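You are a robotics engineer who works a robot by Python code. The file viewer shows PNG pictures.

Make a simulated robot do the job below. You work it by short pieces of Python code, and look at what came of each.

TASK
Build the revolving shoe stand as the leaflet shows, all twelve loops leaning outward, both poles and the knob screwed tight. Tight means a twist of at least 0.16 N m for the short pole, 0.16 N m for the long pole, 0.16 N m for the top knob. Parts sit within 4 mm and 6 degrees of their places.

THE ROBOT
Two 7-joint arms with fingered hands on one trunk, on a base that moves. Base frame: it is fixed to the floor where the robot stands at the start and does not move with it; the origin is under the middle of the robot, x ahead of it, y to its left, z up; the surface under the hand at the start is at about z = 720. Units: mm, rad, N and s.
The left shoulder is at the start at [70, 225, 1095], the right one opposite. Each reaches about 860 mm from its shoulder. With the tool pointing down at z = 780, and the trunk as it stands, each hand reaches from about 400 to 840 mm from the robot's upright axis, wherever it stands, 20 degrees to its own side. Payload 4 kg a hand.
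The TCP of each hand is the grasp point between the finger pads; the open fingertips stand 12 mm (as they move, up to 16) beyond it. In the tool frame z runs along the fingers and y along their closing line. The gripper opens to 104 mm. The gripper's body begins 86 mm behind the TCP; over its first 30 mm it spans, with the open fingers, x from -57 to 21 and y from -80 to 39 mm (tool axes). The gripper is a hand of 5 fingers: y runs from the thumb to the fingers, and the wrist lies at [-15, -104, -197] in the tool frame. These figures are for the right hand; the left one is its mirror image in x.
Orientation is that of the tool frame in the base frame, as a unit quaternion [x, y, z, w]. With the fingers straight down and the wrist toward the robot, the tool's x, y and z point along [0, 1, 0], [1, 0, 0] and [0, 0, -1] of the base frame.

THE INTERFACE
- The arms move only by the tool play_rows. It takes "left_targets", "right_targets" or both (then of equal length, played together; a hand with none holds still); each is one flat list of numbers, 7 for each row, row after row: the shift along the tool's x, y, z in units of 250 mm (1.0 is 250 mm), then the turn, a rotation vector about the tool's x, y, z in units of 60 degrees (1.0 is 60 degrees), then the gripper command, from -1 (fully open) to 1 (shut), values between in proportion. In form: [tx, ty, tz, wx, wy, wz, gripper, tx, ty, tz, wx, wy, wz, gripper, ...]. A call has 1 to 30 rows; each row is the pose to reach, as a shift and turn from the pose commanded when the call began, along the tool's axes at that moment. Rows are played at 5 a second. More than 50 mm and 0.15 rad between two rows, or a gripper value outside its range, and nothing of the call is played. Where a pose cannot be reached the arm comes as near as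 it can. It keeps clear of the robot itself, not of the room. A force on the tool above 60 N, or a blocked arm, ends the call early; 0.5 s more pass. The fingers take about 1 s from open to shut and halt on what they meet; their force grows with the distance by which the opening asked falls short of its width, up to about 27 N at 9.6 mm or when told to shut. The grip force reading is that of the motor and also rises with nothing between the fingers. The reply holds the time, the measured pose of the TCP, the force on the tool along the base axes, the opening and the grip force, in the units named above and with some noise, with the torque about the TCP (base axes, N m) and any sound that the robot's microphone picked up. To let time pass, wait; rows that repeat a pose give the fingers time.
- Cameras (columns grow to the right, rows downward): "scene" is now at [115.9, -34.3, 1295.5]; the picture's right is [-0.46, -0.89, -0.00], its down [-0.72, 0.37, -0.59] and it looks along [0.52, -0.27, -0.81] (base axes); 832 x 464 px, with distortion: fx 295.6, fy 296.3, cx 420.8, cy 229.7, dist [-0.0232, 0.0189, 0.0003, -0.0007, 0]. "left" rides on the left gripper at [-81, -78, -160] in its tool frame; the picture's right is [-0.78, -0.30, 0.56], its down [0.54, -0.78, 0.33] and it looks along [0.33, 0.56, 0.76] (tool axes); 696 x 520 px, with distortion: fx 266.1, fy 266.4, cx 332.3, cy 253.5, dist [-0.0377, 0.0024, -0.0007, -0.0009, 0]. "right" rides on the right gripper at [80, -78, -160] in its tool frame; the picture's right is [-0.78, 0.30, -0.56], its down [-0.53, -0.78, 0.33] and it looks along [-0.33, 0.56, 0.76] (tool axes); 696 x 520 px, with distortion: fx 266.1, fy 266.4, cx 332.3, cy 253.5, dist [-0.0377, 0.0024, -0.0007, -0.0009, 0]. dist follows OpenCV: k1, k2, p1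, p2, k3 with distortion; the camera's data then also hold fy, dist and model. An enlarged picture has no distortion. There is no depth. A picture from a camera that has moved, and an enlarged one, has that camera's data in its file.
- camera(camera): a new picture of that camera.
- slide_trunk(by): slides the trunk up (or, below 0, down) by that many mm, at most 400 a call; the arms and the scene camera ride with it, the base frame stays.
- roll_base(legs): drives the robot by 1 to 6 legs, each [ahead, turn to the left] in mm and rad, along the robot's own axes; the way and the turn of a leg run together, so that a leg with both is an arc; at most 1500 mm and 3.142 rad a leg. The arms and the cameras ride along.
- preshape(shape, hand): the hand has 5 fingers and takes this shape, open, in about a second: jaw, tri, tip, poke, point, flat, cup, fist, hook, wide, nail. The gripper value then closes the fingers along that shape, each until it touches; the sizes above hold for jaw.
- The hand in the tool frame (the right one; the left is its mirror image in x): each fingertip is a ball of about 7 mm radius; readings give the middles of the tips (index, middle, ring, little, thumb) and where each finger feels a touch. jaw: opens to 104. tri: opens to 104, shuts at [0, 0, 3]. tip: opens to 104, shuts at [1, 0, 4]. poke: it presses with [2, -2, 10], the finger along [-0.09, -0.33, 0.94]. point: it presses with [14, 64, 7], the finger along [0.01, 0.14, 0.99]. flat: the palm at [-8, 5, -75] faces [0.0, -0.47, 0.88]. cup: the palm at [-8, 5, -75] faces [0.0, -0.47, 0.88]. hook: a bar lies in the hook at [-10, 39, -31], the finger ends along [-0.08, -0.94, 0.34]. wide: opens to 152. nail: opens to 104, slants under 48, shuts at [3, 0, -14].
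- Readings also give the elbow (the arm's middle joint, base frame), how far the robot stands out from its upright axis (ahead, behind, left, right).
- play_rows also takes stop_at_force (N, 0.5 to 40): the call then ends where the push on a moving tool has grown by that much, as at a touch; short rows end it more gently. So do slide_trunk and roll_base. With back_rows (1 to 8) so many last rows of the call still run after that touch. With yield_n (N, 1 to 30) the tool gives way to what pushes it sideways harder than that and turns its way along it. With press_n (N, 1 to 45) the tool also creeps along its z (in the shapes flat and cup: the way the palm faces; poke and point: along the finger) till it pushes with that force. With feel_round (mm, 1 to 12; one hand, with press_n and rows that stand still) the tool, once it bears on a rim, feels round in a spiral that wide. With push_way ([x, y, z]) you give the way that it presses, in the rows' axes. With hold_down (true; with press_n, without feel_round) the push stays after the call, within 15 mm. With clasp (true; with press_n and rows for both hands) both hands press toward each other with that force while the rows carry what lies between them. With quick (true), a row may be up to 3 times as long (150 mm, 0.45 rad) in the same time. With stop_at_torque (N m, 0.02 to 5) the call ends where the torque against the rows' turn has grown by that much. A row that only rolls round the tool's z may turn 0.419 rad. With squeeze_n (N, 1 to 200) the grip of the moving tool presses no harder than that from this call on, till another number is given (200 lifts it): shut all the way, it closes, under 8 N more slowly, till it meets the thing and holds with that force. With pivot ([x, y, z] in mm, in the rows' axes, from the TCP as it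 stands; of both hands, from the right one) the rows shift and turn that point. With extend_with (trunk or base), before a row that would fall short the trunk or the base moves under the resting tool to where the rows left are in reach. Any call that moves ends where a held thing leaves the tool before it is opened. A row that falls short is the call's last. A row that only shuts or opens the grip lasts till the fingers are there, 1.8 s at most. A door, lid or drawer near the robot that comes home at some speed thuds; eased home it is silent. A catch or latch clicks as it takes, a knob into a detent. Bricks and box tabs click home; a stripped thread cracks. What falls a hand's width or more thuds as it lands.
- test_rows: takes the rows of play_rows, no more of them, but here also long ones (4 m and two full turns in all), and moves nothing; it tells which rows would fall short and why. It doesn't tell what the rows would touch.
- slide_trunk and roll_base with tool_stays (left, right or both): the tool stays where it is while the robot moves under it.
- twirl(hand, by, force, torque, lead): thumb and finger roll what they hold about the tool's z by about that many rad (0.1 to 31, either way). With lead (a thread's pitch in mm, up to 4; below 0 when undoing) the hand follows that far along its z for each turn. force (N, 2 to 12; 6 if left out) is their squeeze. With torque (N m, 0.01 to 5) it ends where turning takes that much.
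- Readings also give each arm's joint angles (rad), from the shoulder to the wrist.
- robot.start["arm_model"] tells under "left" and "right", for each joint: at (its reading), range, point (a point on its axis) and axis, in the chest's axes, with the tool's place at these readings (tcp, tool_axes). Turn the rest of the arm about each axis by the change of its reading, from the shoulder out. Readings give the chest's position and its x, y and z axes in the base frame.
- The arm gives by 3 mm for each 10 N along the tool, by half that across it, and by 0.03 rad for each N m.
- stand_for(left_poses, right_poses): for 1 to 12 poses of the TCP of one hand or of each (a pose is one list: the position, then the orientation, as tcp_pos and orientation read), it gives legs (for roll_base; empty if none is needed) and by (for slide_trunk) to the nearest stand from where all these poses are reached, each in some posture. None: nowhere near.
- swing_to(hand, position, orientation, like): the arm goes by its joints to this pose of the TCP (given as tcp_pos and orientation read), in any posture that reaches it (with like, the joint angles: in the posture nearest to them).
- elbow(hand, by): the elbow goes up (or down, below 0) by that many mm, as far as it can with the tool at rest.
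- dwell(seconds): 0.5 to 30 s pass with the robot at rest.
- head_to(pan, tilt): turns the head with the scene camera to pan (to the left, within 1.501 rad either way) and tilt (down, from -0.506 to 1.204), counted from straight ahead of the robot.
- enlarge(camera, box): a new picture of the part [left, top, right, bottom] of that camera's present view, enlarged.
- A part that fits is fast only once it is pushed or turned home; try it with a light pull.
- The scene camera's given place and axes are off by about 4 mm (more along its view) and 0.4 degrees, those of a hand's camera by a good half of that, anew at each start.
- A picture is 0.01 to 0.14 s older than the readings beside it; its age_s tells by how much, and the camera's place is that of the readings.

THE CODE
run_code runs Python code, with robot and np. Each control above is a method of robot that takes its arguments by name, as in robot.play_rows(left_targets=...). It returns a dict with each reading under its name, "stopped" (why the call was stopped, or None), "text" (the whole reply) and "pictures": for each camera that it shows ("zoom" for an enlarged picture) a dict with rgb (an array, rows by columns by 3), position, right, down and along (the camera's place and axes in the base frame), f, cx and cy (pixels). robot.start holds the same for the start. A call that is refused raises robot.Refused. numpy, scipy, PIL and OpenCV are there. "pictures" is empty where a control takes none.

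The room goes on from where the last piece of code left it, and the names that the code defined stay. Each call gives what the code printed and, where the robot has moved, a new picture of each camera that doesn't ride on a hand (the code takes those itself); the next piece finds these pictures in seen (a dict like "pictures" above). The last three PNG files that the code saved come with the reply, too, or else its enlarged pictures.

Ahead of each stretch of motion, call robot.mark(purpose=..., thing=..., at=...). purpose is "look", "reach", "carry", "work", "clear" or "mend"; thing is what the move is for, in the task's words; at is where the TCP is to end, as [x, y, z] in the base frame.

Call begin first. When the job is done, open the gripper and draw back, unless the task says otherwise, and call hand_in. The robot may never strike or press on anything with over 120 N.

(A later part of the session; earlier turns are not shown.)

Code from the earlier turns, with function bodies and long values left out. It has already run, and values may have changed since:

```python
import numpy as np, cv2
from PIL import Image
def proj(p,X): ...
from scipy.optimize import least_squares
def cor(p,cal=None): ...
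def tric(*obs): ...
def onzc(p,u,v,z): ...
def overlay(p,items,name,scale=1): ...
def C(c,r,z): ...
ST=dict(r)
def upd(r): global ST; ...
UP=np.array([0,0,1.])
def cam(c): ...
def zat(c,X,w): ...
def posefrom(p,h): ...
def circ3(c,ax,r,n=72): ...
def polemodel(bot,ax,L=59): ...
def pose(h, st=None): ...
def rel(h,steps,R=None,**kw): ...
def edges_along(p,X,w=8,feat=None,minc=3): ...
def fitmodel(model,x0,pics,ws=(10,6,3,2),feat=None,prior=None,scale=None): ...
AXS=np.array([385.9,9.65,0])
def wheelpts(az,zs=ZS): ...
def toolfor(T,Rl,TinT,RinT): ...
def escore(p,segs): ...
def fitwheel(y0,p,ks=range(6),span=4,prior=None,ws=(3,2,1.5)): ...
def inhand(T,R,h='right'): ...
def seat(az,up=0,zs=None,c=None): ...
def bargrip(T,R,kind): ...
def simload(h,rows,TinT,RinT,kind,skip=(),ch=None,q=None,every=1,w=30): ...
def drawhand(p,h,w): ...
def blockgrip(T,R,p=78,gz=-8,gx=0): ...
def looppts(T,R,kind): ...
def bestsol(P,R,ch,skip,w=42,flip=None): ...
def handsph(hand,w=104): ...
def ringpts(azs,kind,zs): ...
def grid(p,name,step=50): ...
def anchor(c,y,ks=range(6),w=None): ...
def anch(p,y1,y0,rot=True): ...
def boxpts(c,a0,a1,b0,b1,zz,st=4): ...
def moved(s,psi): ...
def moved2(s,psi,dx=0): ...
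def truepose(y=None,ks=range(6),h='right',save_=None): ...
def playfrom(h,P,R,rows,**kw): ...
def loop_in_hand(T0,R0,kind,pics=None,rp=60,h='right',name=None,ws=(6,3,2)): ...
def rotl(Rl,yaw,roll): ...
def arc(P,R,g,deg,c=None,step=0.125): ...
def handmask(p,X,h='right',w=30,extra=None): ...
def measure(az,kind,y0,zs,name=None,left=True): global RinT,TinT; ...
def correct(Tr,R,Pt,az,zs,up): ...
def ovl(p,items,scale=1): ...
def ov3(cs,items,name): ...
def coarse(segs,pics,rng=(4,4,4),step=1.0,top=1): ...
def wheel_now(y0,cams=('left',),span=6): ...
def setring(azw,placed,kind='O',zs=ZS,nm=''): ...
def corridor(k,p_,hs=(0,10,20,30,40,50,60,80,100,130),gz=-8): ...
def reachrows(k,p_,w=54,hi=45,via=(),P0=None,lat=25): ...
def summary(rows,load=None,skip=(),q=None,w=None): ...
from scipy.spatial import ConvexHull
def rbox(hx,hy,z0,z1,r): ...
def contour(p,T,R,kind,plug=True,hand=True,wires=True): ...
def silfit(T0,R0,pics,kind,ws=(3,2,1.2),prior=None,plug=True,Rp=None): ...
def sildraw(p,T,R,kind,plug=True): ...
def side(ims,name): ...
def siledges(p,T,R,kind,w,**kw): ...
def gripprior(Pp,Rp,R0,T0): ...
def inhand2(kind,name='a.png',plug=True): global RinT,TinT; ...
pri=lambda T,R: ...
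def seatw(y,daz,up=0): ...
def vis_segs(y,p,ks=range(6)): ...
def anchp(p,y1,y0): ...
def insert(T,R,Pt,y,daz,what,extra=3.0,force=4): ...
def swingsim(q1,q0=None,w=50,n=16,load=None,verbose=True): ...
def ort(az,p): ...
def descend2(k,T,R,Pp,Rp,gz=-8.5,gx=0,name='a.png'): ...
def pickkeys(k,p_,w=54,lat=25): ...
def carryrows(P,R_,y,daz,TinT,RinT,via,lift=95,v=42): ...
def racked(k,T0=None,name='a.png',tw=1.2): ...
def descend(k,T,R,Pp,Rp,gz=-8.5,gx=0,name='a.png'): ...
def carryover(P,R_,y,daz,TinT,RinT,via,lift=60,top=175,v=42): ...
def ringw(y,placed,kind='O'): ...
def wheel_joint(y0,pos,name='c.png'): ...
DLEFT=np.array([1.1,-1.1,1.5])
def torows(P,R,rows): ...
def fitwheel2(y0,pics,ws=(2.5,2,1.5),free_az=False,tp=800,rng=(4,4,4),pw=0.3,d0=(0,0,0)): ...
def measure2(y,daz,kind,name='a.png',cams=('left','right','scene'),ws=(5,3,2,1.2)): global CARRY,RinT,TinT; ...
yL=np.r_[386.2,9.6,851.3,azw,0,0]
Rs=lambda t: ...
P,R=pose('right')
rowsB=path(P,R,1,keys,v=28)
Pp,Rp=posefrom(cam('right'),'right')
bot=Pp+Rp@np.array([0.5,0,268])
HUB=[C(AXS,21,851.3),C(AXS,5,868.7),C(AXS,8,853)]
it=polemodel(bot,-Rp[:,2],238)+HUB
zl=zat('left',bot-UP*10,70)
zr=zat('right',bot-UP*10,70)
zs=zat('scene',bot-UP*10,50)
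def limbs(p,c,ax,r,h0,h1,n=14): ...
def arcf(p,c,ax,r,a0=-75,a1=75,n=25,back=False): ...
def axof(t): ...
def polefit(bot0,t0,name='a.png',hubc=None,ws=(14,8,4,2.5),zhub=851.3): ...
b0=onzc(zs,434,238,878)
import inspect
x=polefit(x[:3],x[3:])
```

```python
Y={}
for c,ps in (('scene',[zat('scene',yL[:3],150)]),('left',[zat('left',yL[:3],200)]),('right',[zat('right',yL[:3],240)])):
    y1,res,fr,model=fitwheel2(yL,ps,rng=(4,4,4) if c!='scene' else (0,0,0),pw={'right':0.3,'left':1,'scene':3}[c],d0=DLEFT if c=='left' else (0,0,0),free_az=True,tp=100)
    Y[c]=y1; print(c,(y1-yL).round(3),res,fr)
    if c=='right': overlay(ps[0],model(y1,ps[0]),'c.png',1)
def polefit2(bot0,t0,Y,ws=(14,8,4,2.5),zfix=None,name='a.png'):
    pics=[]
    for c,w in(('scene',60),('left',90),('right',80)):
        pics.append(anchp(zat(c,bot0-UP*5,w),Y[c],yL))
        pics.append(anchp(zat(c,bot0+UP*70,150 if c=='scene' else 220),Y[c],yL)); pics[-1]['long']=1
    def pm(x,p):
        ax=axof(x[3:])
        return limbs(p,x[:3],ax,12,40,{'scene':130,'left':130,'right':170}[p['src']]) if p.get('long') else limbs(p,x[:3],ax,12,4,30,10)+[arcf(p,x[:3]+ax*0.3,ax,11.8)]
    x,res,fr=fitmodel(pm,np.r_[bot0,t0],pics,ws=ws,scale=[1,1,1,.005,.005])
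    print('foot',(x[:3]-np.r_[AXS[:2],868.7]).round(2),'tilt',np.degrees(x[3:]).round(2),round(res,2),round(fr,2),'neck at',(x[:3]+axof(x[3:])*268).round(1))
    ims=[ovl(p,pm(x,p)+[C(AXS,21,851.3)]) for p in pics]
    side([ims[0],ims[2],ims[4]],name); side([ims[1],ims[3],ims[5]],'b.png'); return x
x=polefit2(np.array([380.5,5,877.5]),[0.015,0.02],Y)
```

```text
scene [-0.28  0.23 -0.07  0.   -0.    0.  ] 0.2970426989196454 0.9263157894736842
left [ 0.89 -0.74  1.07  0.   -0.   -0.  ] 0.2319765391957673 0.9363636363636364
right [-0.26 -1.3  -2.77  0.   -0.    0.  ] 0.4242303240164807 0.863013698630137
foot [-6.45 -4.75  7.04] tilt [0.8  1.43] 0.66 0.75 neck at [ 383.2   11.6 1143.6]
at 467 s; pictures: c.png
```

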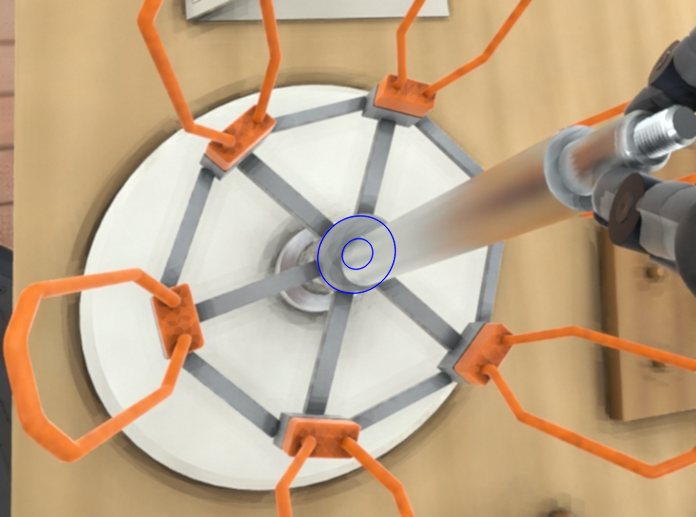

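View /workdir/runs/start0/a.png

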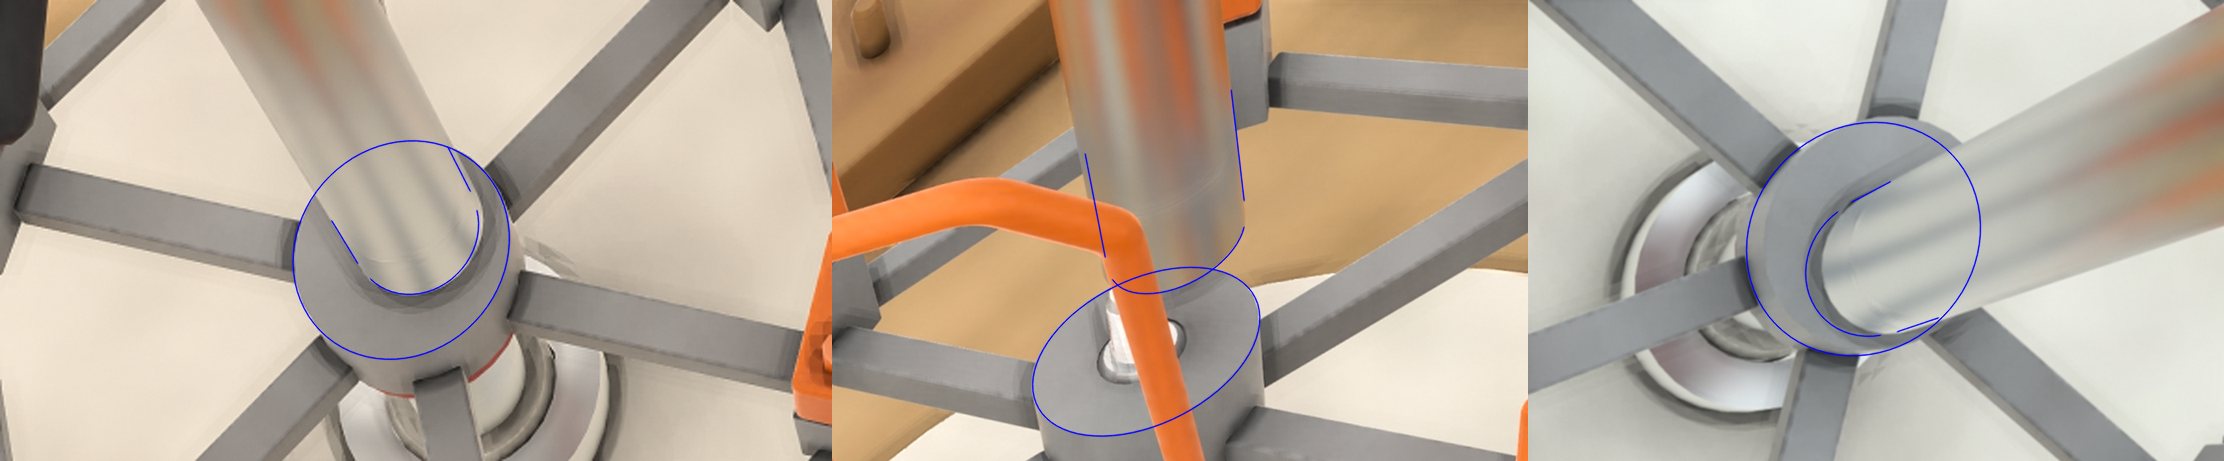

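View /workdir/runs/start0/b.png

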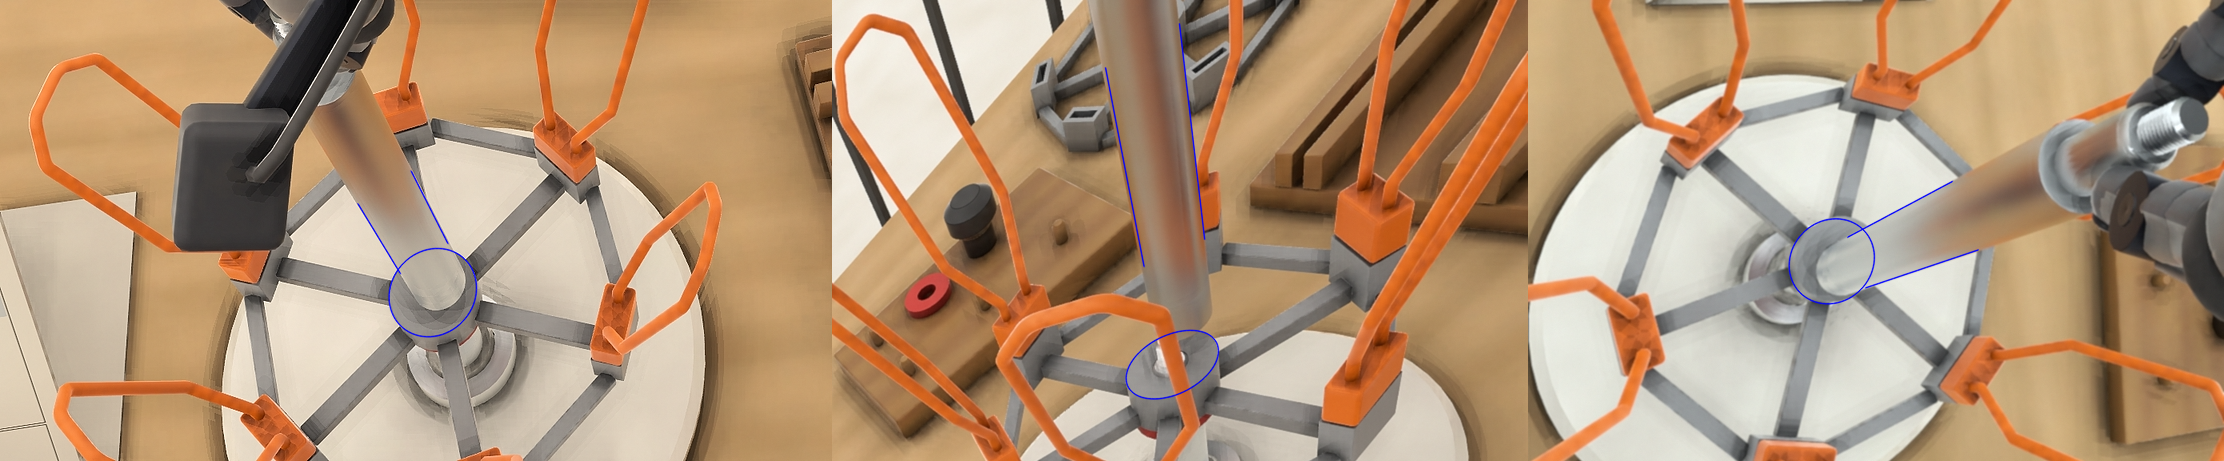

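```python
robot.mark(purpose='carry',thing='long pole',at=[386,9,1143])
rv=np.array([0.019,-0.0187,0])
rel('right',[((0.7,-0.15,-1.5),1,rv/2),((1.4,-0.3,-3),1,rv),((1.4,-0.3,-3),1,rv)])
for c,ps in (('scene',[zat('scene',yL[:3],150)]),('left',[zat('left',yL[:3],200)]),('right',[zat('right',yL[:3],240)])):
    y1,res,fr,model=fitwheel2(yL,ps,rng=(4,4,4) if c!='scene' else (0,0,0),pw={'right':0.6,'left':1,'scene':3}[c],d0=DLEFT if c=='left' else (0,0,0),free_az=True,tp=100)
    Y[c]=y1; print(c,(y1-yL).round(3),res,fr)
def side(ims,name,maxw=1700):
    h=min(i.shape[0] for i in ims); im=Image.fromarray(np.hstack([i[:h] for i in ims]))
    if im.width>maxw: im=im.resize((maxw,int(im.height*maxw/im.width)),Image.LANCZOS)
    im.save(name)
x=polefit2(np.array([385.9,9.6,873]),[0.0,0.0],Y)
```

```text
! right joints allow a turn about the tool's z of: [0.698, -4.014]
right t 467.4 [ 388.12    8.78 1142.07] yaw 39.8 z [0.022, 0.02, -1.0] F [-0.9, 0.4, -1.6] T [-0.01, 0.0, -0.02] w 8.4 f 14.8 
    q [0.778, 0.508, -1.185, 2.29, 0.504, -1.47, 0.778] elb [288.6, -364.3, 1235.1] chest [0.4, 0.4, 1440.1]
    right_touch [[1.6, 6.5, 4.1], None, None, None, [2.3, -7.9, 2.9]]
    right joints allow a turn about the tool's z of [0.698, -4.014]
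scene [-0.28  0.18 -0.08  0.    0.    0.  ] 0.23544374381828562 0.959349593495935
left [ 0.92 -0.6   1.06  0.    0.   -0.  ] 0.2515075585186566 0.9478260869565217
right [ 1.74 -0.51 -0.31  0.   -0.   -0.  ] 0.2192177762707585 0.9636363636363636
foot [ 0.3  -1.05  2.83] tilt [2.1  1.03] 0.93 0.56 neck at [ 396.    13.4 1139.3]
at 467 s; pictures: scene, a.png, b.png
```

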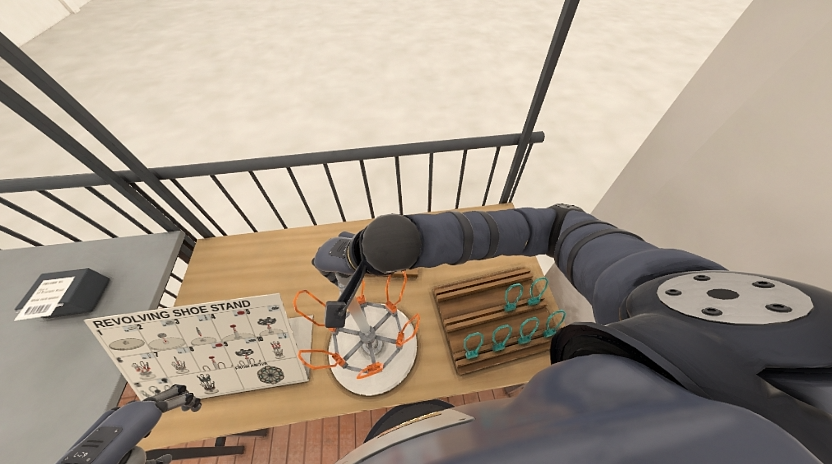

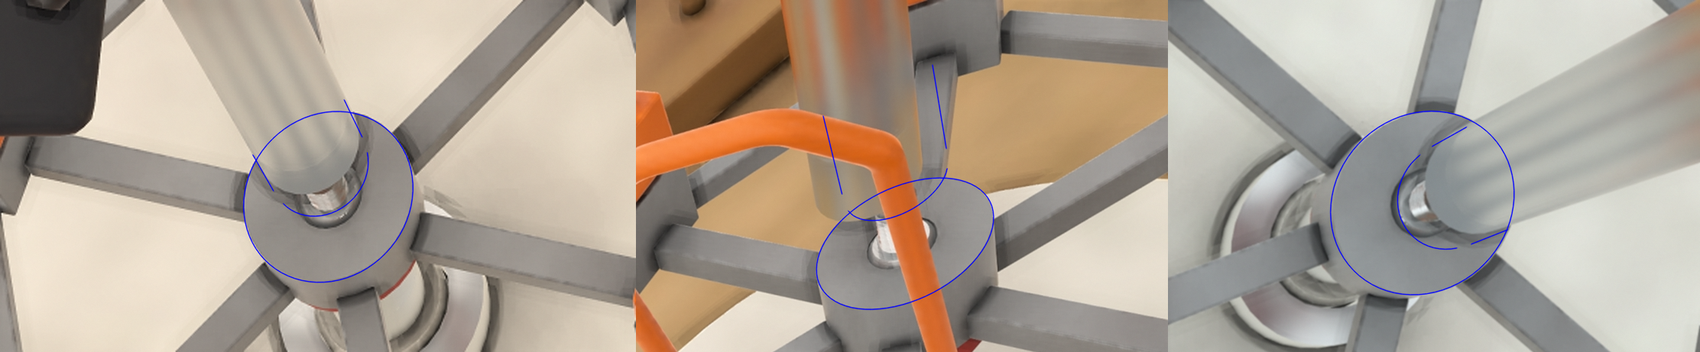

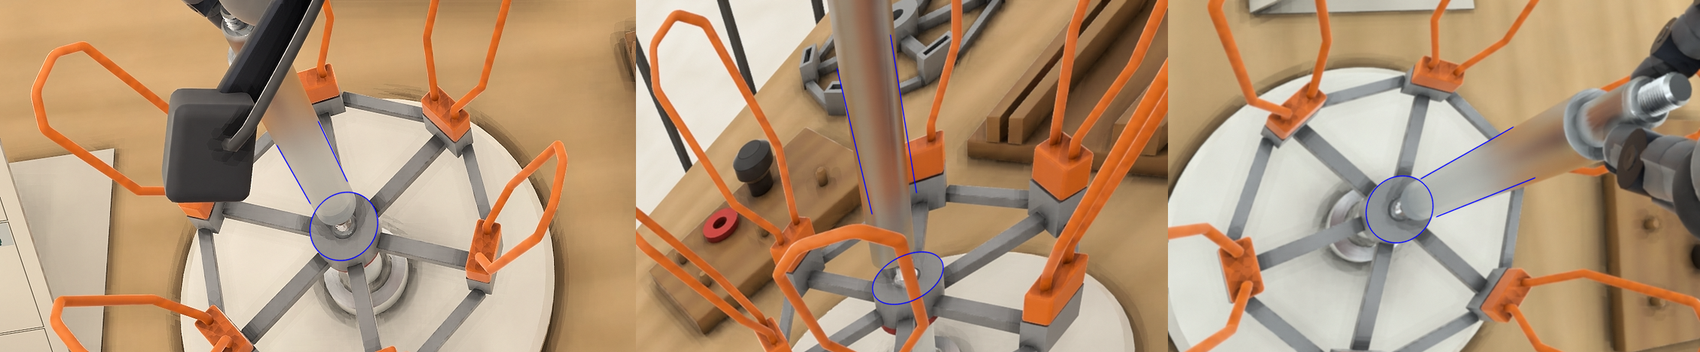

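```python
x=polefit2(np.array([390.5,12,873]),[-0.01,-0.008],Y,ws=(8,5,3,2))
```

```text
foot [5.19 1.78 4.87] tilt [-0.7  -0.61] 0.57 0.66 neck at [ 387.8    8.6 1141.5]
at 467 s; pictures: a.png, b.png
```

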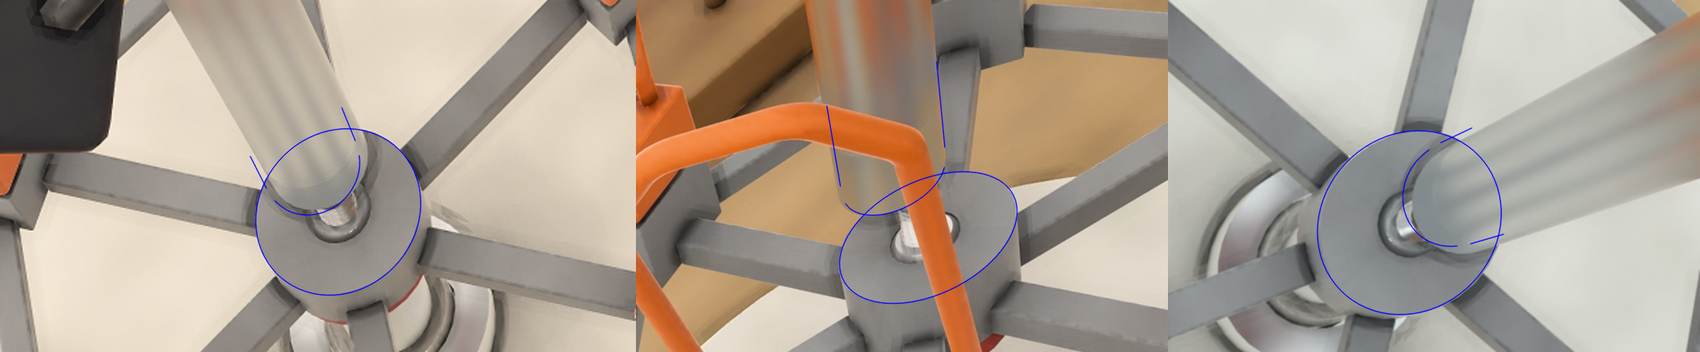

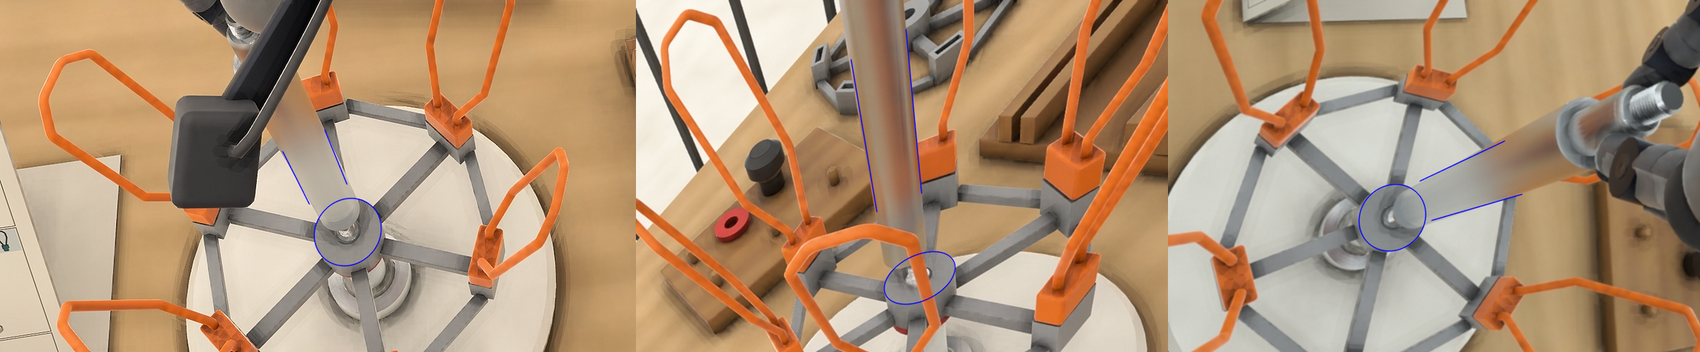

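```python
b=x[:3]
PS={c:anchp(zat(c,np.r_[AXS[:2],868],w),Y[c],yL) for c,w in(('scene',40),('left',70),('right',60))}
side([PS['scene']['rgb'],PS['left']['rgb']],'a.png'); Image.fromarray(PS['right']['rgb']).save('b.png')
for c,p in PS.items(): print(c,p['rgb'].shape,p['position'])
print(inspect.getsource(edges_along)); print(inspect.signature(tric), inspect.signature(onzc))
```

```text
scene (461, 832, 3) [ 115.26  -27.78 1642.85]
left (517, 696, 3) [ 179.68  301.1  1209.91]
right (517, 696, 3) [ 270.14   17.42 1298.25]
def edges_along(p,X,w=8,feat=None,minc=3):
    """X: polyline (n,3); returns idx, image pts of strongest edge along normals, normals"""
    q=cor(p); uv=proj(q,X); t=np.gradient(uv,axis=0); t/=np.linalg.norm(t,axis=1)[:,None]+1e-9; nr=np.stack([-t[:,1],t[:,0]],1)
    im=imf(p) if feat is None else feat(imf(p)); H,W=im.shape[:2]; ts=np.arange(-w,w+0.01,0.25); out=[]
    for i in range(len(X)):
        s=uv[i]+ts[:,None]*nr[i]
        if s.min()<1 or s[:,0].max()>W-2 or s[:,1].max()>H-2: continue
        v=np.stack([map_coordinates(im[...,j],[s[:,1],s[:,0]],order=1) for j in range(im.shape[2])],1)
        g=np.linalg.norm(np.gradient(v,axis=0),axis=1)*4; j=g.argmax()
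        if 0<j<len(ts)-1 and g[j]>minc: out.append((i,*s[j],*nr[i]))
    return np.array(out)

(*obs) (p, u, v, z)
at 467 s; pictures: a.png, b.png
```

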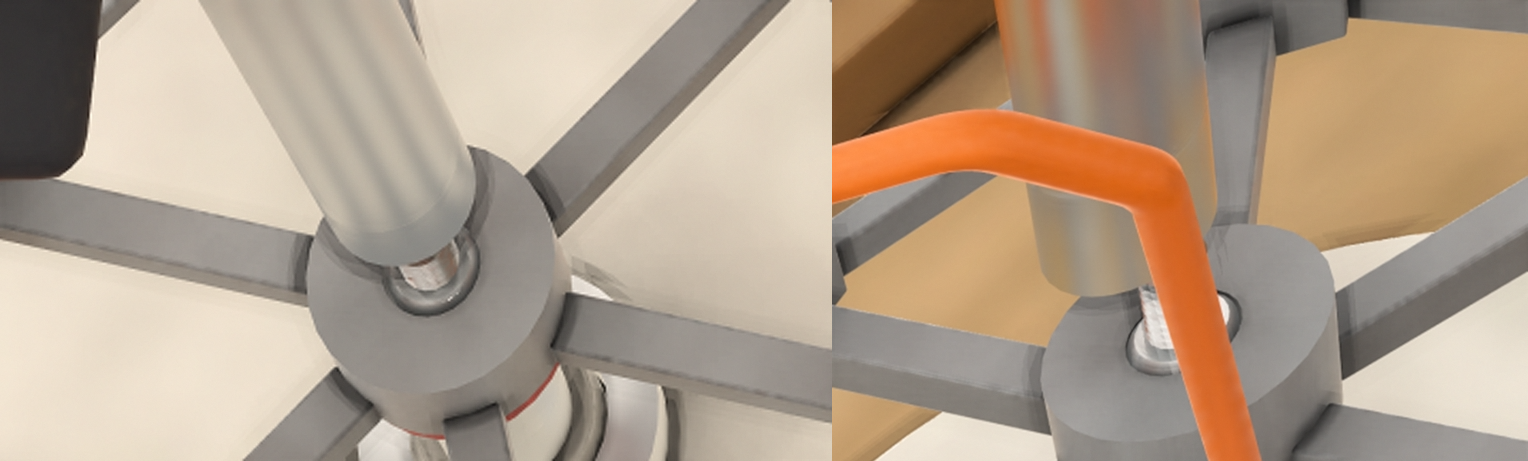

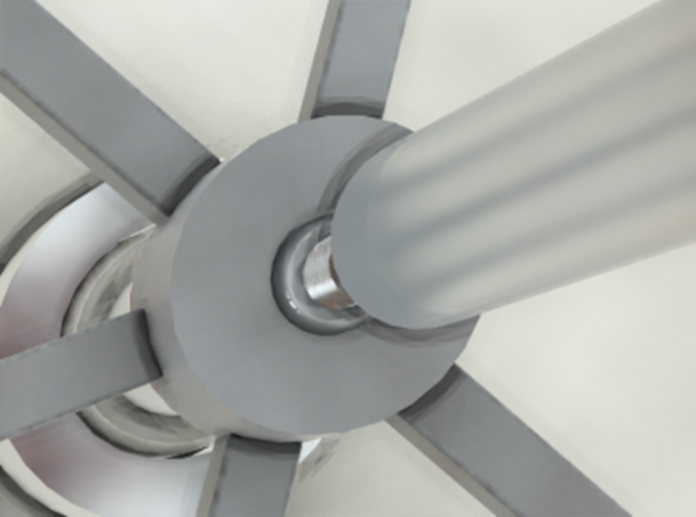

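```python
def cylfit(obs,x0,r=12,L=200,ch=0.6):
    def hull(x,p):
        ax=axof(x[3:]); X=np.vstack([circ3(x[:3],ax,r-ch),circ3(x[:3]+ax*ch,ax,r),circ3(x[:3]+ax*L,ax,r)]); uv=proj(cor(p),X); return uv[ConvexHull(uv).vertices]
    def f(x):
        o=[]
        for p,pts in obs:
            uv=hull(x,p); eq=ConvexHull(uv).equations; o+=list((np.array(pts,float)@eq[:,:2].T+eq[:,2]).max(1))
        return np.array(o)
    s=least_squares(f,x0,x_scale=[1,1,1,.005,.005],diff_step=None); print(s.fun.round(1))
    x=s.x; print('foot',(x[:3]-np.r_[AXS[:2],868.7]).round(2),'tilt',np.degrees(x[3:]).round(2),'neck at',(x[:3]+axof(x[3:])*268).round(1)); return x
obs=[(PS['scene'],[(200,0),(265,115),(335,235),(350,255),(385,266),(420,262),(450,243),(470,212),(476,180),(468,145),(440,88),(400,0)]),
(PS['left'],[(165,0),(178,100),(198,200),(210,265),(228,288),(263,297),(303,289),(366,0),(376,110),(384,205)]),
(PS['right'],[(680,0),(540,70),(415,132),(370,160),(340,195),(331,240),(340,280),(370,315),(420,329),(480,315),(590,278),(696,241)])]
x=cylfit(obs,x)
side([ovl(p,[C(AXS,21,851.3),C(AXS,8,853),C(AXS,5,868.7),circ3(x[:3],axof(x[3:]),12)]+limbs(p,x[:3],axof(x[3:]),12,0,50)) for p in PS.values()],'a.png')
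```

```text
[ 5.7  6.   4.5  6.5  3.   2.9  2.3  1.4  1.9  4.   2.5  3.1  3.3  6.6  3.   1.6 -0.9 -0.3 -0.5  2.5  2.8  2.4 -3.  -0.2  2.8  0.1 -0.5 -3.6 -4.  -1.6  1.9
  4.5  3.1  0.5]
foot [ 7.19 -0.32  2.03] tilt [-1.64  0.25] neck at [ 385.4   10.5 1138.6]
at 467 s; pictures: a.png
```

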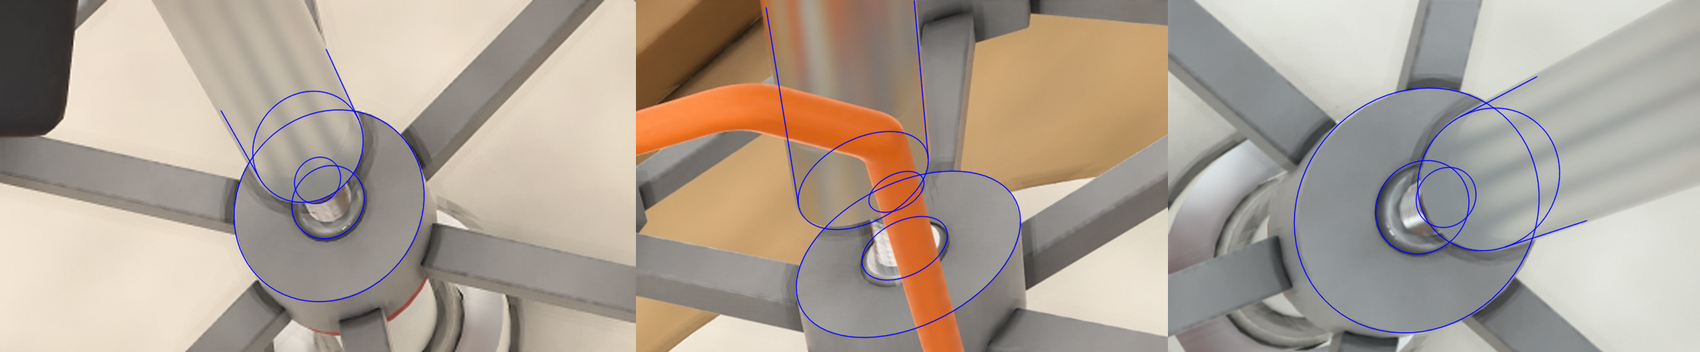

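```python
rv=np.array([0,0.016,0])
rel('right',[((-0.8,0.1,0),1,rv/2),((-1.6,0.2,0),1,rv),((-1.6,0.2,0),1,rv)])
def anchors():
    for c,ps in (('scene',[zat('scene',yL[:3],150)]),('left',[zat('left',yL[:3],200)]),('right',[zat('right',yL[:3],240)])):
        y1,res,fr,model=fitwheel2(yL,ps,rng=(4,4,4) if c!='scene' else (0,0,0),pw={'right':0.6,'left':1,'scene':3}[c],d0=DLEFT if c=='left' else (0,0,0),free_az=True,tp=100)
        Y[c]=y1; print(c,(y1-yL)[:3].round(2),round(res,2),round(fr,2),end=' | ')
    print()
anchors()
PS={c:anchp(zat(c,np.r_[AXS[:2],868],w),Y[c],yL) for c,w in(('scene',40),('left',70),('right',60))}
b=np.r_[AXS[:2],872]
ims=[ovl(p,[C(AXS,21,851.3),arcf(p,b,UP,12.2,-90,90)]+limbs(p,b,UP,12.2,0,50)) for p in PS.values()]
side(ims[:2],'a.png'); side(ims[2:],'b.png')
```

```text
! right joints allow a turn about the tool's z of: [0.698, -4.014]
right t 468.1 [ 385.56    9.3  1142.43] yaw 39.8 z [0.006, 0.016, -1.0] F [-0.2, -0.1, -2.4] T [0.01, 0.07, -0.01] w 8.4 f 14.7 
    q [0.78, 0.504, -1.182, 2.288, 0.524, -1.482, 0.782] elb [287.5, -363.4, 1234.6] chest [0.3, 0.3, 1440.1]
    right_touch [[2.0, 7.2, 3.5], None, None, None, [1.5, -8.3, 3.0]]
    right joints allow a turn about the tool's z of [0.698, -4.014]
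scene [-0.16  0.26 -0.05] 0.24 0.91 | left [ 0.99 -0.51  1.01] 0.27 0.95 | right [ 1.43  0.4  -0.25] 0.34 0.88 |
at 468 s; pictures: scene, a.png, b.png
```

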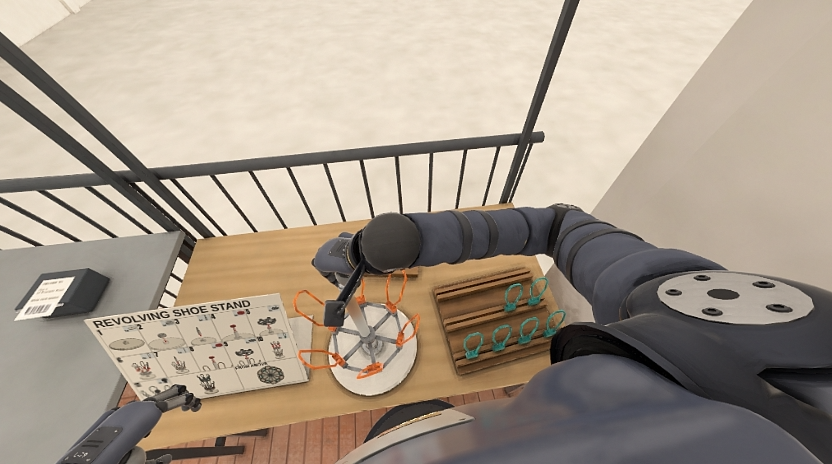

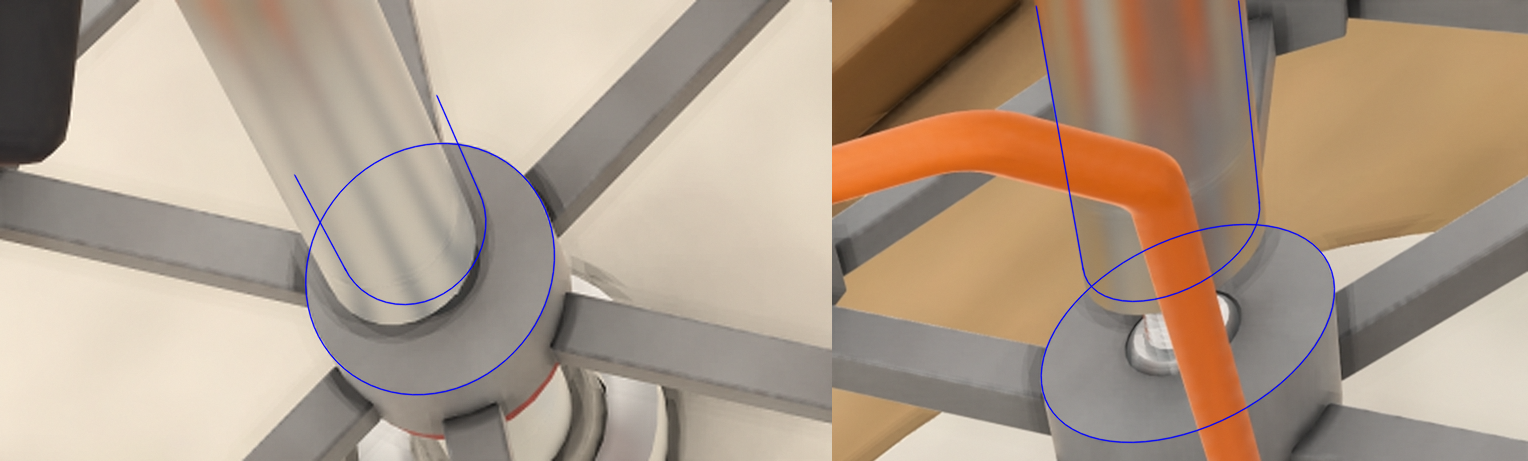

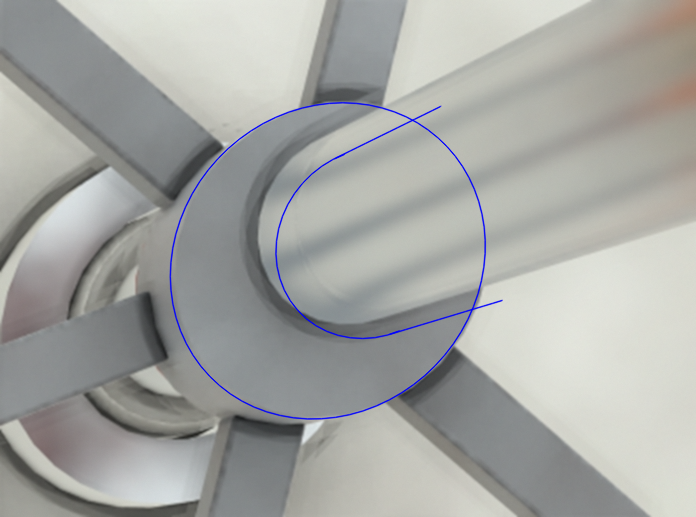

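```python
import time
ims=[]
for i in range(4):
    if i: upd(robot.dwell(seconds=0.5))
    p=anchp(zat('scene',np.r_[AXS[:2],868],30),Y['scene'],yL); ims.append(ovl(p,[C(AXS,21,851.3),arcf(p,b,UP,12.2,-90,90)]+limbs(p,b,UP,12.2,0,50))[:,150:700])
    print(ST['clock'],ST['right_contact_force'],ST['right_wrist_torque'])
side(ims,'a.png')
```

```text
468.1 [-0.2, -0.1, -2.4] [0.01, 0.07, -0.01]
468.6 [-0.1, 0.6, -2.1] [0.01, 0.02, -0.01]
469.1 [-0.8, 0.2, -1.4] [-0.02, -0.02, 0.03]
469.6 [0.0, 0.7, -2.8] [-0.01, -0.04, 0.01]
at 470 s; pictures: scene, a.png
```

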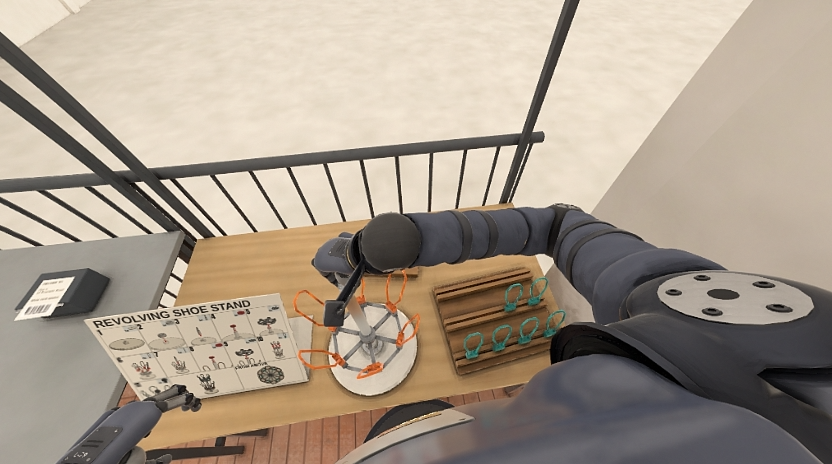

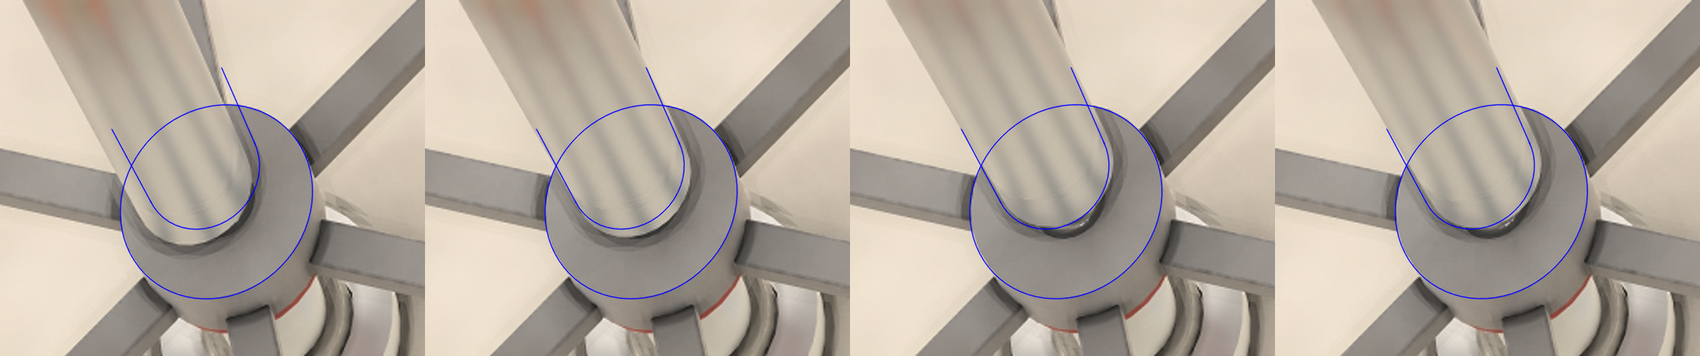

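```python
upd(robot.dwell(seconds=1.5)); print(ST['right_mean force'])
anchors()
def footview(zf=872,r=12.5,d=(0,0)):
    global PS
    PS={c:anchp(zat(c,np.r_[AXS[:2],868],w),Y[c],yL) for c,w in(('scene',40),('left',70),('right',60))}
    b=np.r_[AXS[:2]+np.array(d),zf]
    ims=[ovl(p,[C(AXS,21,851.3),arcf(p,b,UP,r,-90,90)]+limbs(p,b,UP,r,0,50)) for p in PS.values()]
    side(ims[:2],'a.png'); side(ims[2:],'b.png')
footview(873)
```

```text
[-0.26, -0.06, -2.22]
scene [-0.24  0.25 -0.06] 0.25 0.94 | left [ 0.92 -0.54  1.09] 0.27 0.92 | right [1.07 0.49 0.24] 0.39 0.88 |
at 471 s; pictures: scene, a.png, b.png
```

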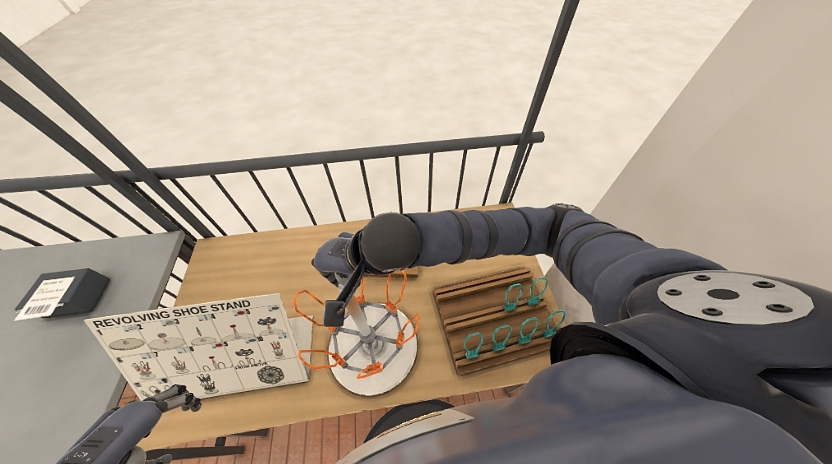

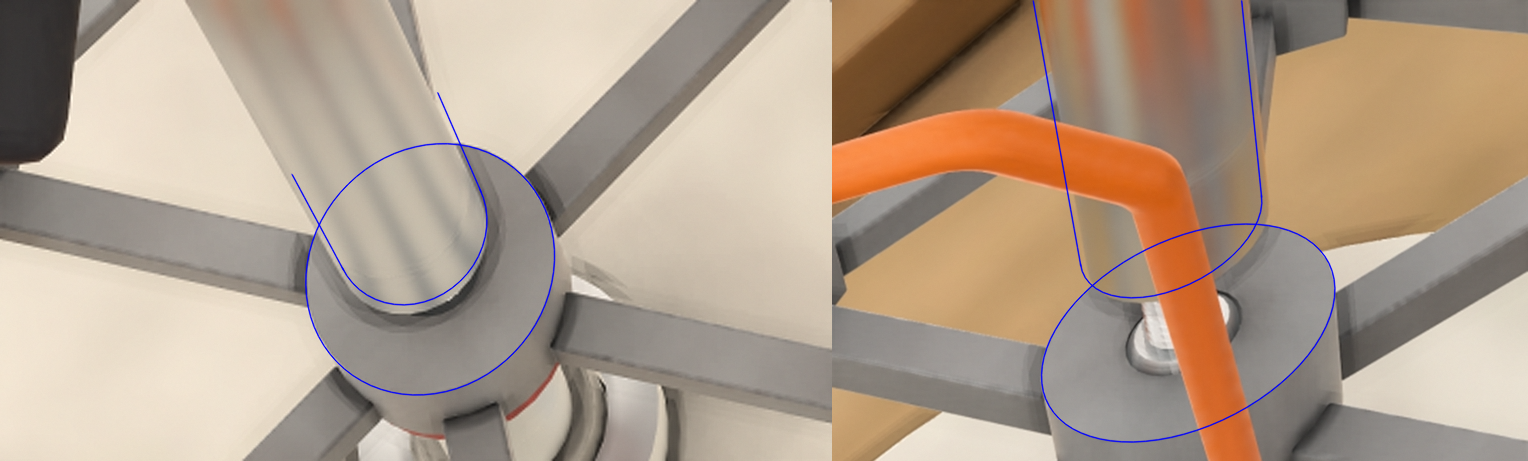

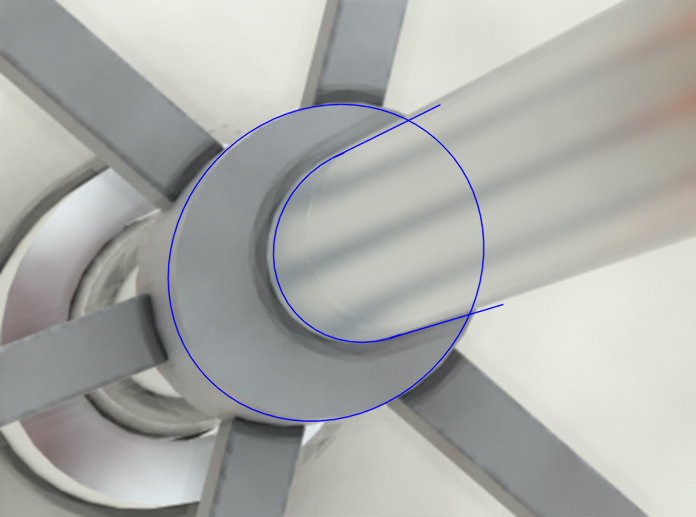

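```python
robot.mark(purpose='carry',thing='long pole',at=[386,9.5,1130])
r=rel('right',[((0.5,0,-1),1),((0.8,0,-2.2),1),((0.9,0,-3.6),1),((0.9,0,-5.5),1),((0.9,0,-8),1),((0.9,0,-10.5),1),((0.9,0,-13),1),((0.9,0,-15),1)],stop_at_force=3.5)
anchors(); footview(873-(1142.4-pose('right')[0][2]))
```

```text
STOPPED: stopped in row 6 (right hand): the force on the tool changed by as much as was asked; the commanded pose now lies on the row's line, as far along as the tool got
  ! right joints allow a turn about the tool's z of: [0.698, -4.014]
  ! stopped in row 6 (right hand): the force on the tool changed by as much as was asked; the commanded pose now lies on the row's line, as far along as the tool got
right t 472.8 [ 387.85    9.59 1138.19] yaw 39.8 z [0.004, 0.017, -1.0] F [0.7, 0.6, -1.1] T [-0.03, 0.04, -0.01] w 8.5 f 14.7 
    q [0.773, 0.501, -1.185, 2.276, 0.515, -1.47, 0.777] elb [289.8, -361.6, 1229.0] chest [0.7, 0.4, 1440.1]
    right_touch [[2.5, 7.0, 3.5], None, None, None, [2.0, -7.8, 3.4]]
    right joints allow a turn about the tool's z of [0.698, -4.014]
scene [-0.15  0.19 -0.05] 0.27 0.89 | left [1.14 1.15 0.46] 0.33 0.89 | right [ 1.28 -1.2  -0.03] 0.39 0.87 |
at 473 s; pictures: scene, a.png, b.png
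```

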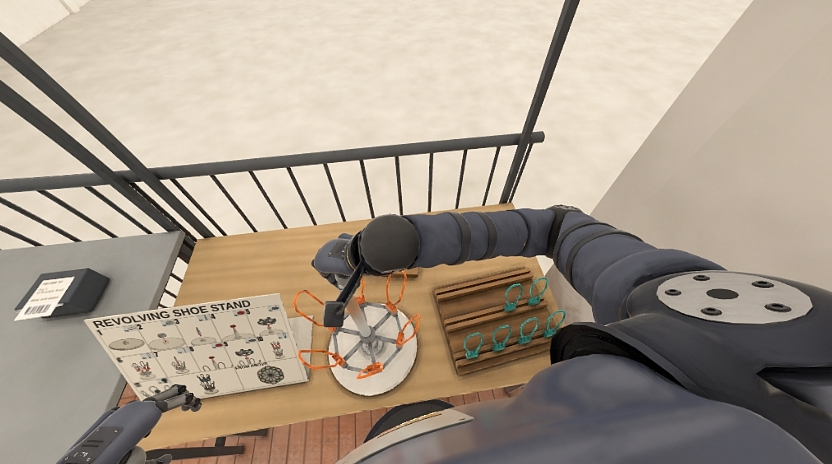

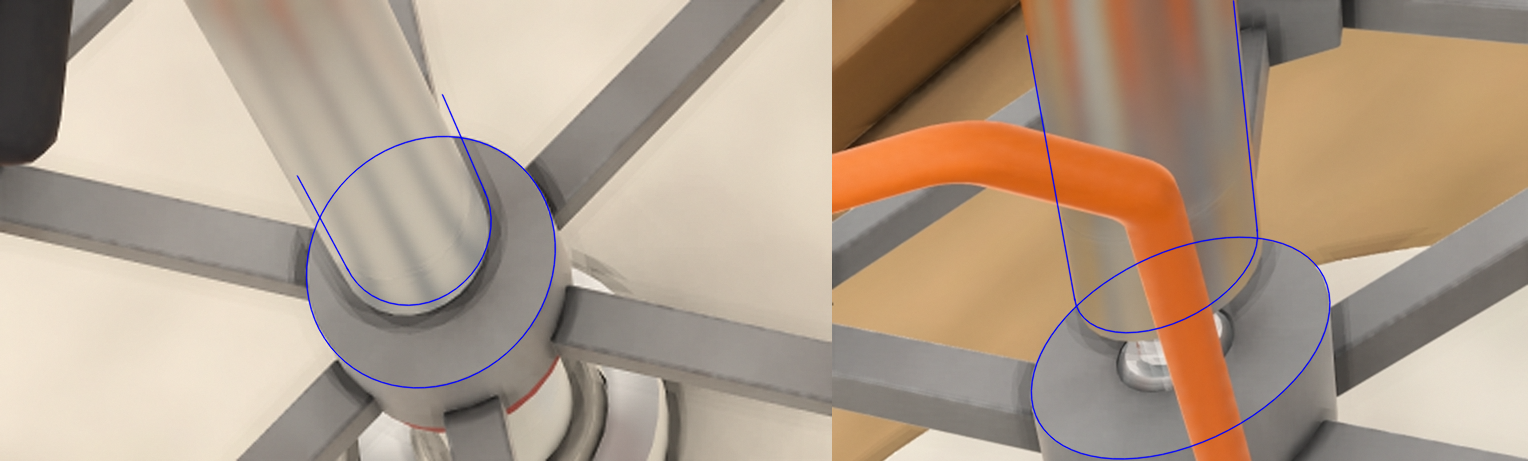

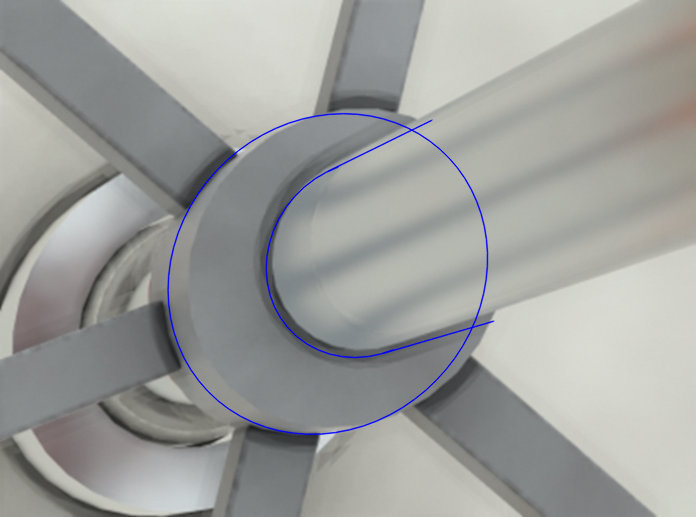

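```python
robot.mark(purpose='mend',thing='long pole',at=[387,9,1140])
r=rel('right',[((0.2,-0.2,1.2),1),((0.6,-0.6,2.0),1),((0.6,-0.6,2.0),1)])
upd(robot.dwell(seconds=2.5)); print(ST['right_mean force'])
def hubanch(c,w,hc,look):
    p=zat(c,look,w); hm=lambda v,p:[arcf(p,hc+v,UP,21,-125,125,60)]
    view=cor(p)['position']-hc; view/=np.linalg.norm(view); e1=np.cross(UP,view); e1/=np.linalg.norm(e1); e2=np.cross(view,e1)
    # coarse on side arcs (silhouette) and front rim
    best=max(((escore(p,hm(a*e1+b_*e2,p)+[arcf(p,hc+a*e1+b_*e2,UP,21,-60,60,30,back=True)]),a,b_) for a in np.arange(-3.5,3.6,.35) for b_ in np.arange(-3.5,3.6,.35)))
    v,res,fr=fitmodel(hm,best[1]*e1+best[2]*e2,[p],ws=(4,3,2),prior=lambda v:[v@view*30])
    return anchp(p,np.r_[hc+v,0,0,0],np.r_[hc,0,0,0]),v,res,fr
def footview(zf=872,r=12.5,d=(0,0)):
    global PS; PS={}
    for c,w in(('scene',40),('left',70),('right',60)):
        PS[c],v,res,fr=hubanch(c,w,np.r_[AXS[:2],851.3],np.r_[AXS[:2],868]); print(c,v.round(2),round(res,2),round(fr,2),end=' | ')
    b=np.r_[AXS[:2]+np.array(d),zf]
    ims=[ovl(p,[C(AXS,21,851.3),arcf(p,b,UP,r,-90,90)]+limbs(p,b,UP,r,0,50)) for p in PS.values()]
    side(ims[:2],'a.png'); side(ims[2:],'b.png')
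footview(870.5)
```

```text
! right joints allow a turn about the tool's z of: [0.698, -4.014]
right t 473.7 [ 387.24    9.44 1139.89] yaw 39.8 z [0.006, 0.017, -1.0] F [0.5, -0.1, -2.1] T [-0.04, -0.01, 0.05] w 8.5 f 15.3 
    q [0.775, 0.504, -1.182, 2.279, 0.52, -1.473, 0.777] elb [289.3, -365.1, 1231.8] chest [0.2, 0.4, 1440.1]
    right_touch [[2.1, 6.2, 4.0], None, None, None, [2.0, -7.6, 3.0]]
    right joints allow a turn about the tool's z of [0.698, -4.014]
[0.02, 0.06, -2.19]
scene [ 0. -0.  0.] 0.5 0.86 | left [1.56 1.01 0.08] 0.26 1.0 | right [2.75 0.41 0.68] 0.26 0.98 |
at 476 s; pictures: scene, a.png, b.png
```

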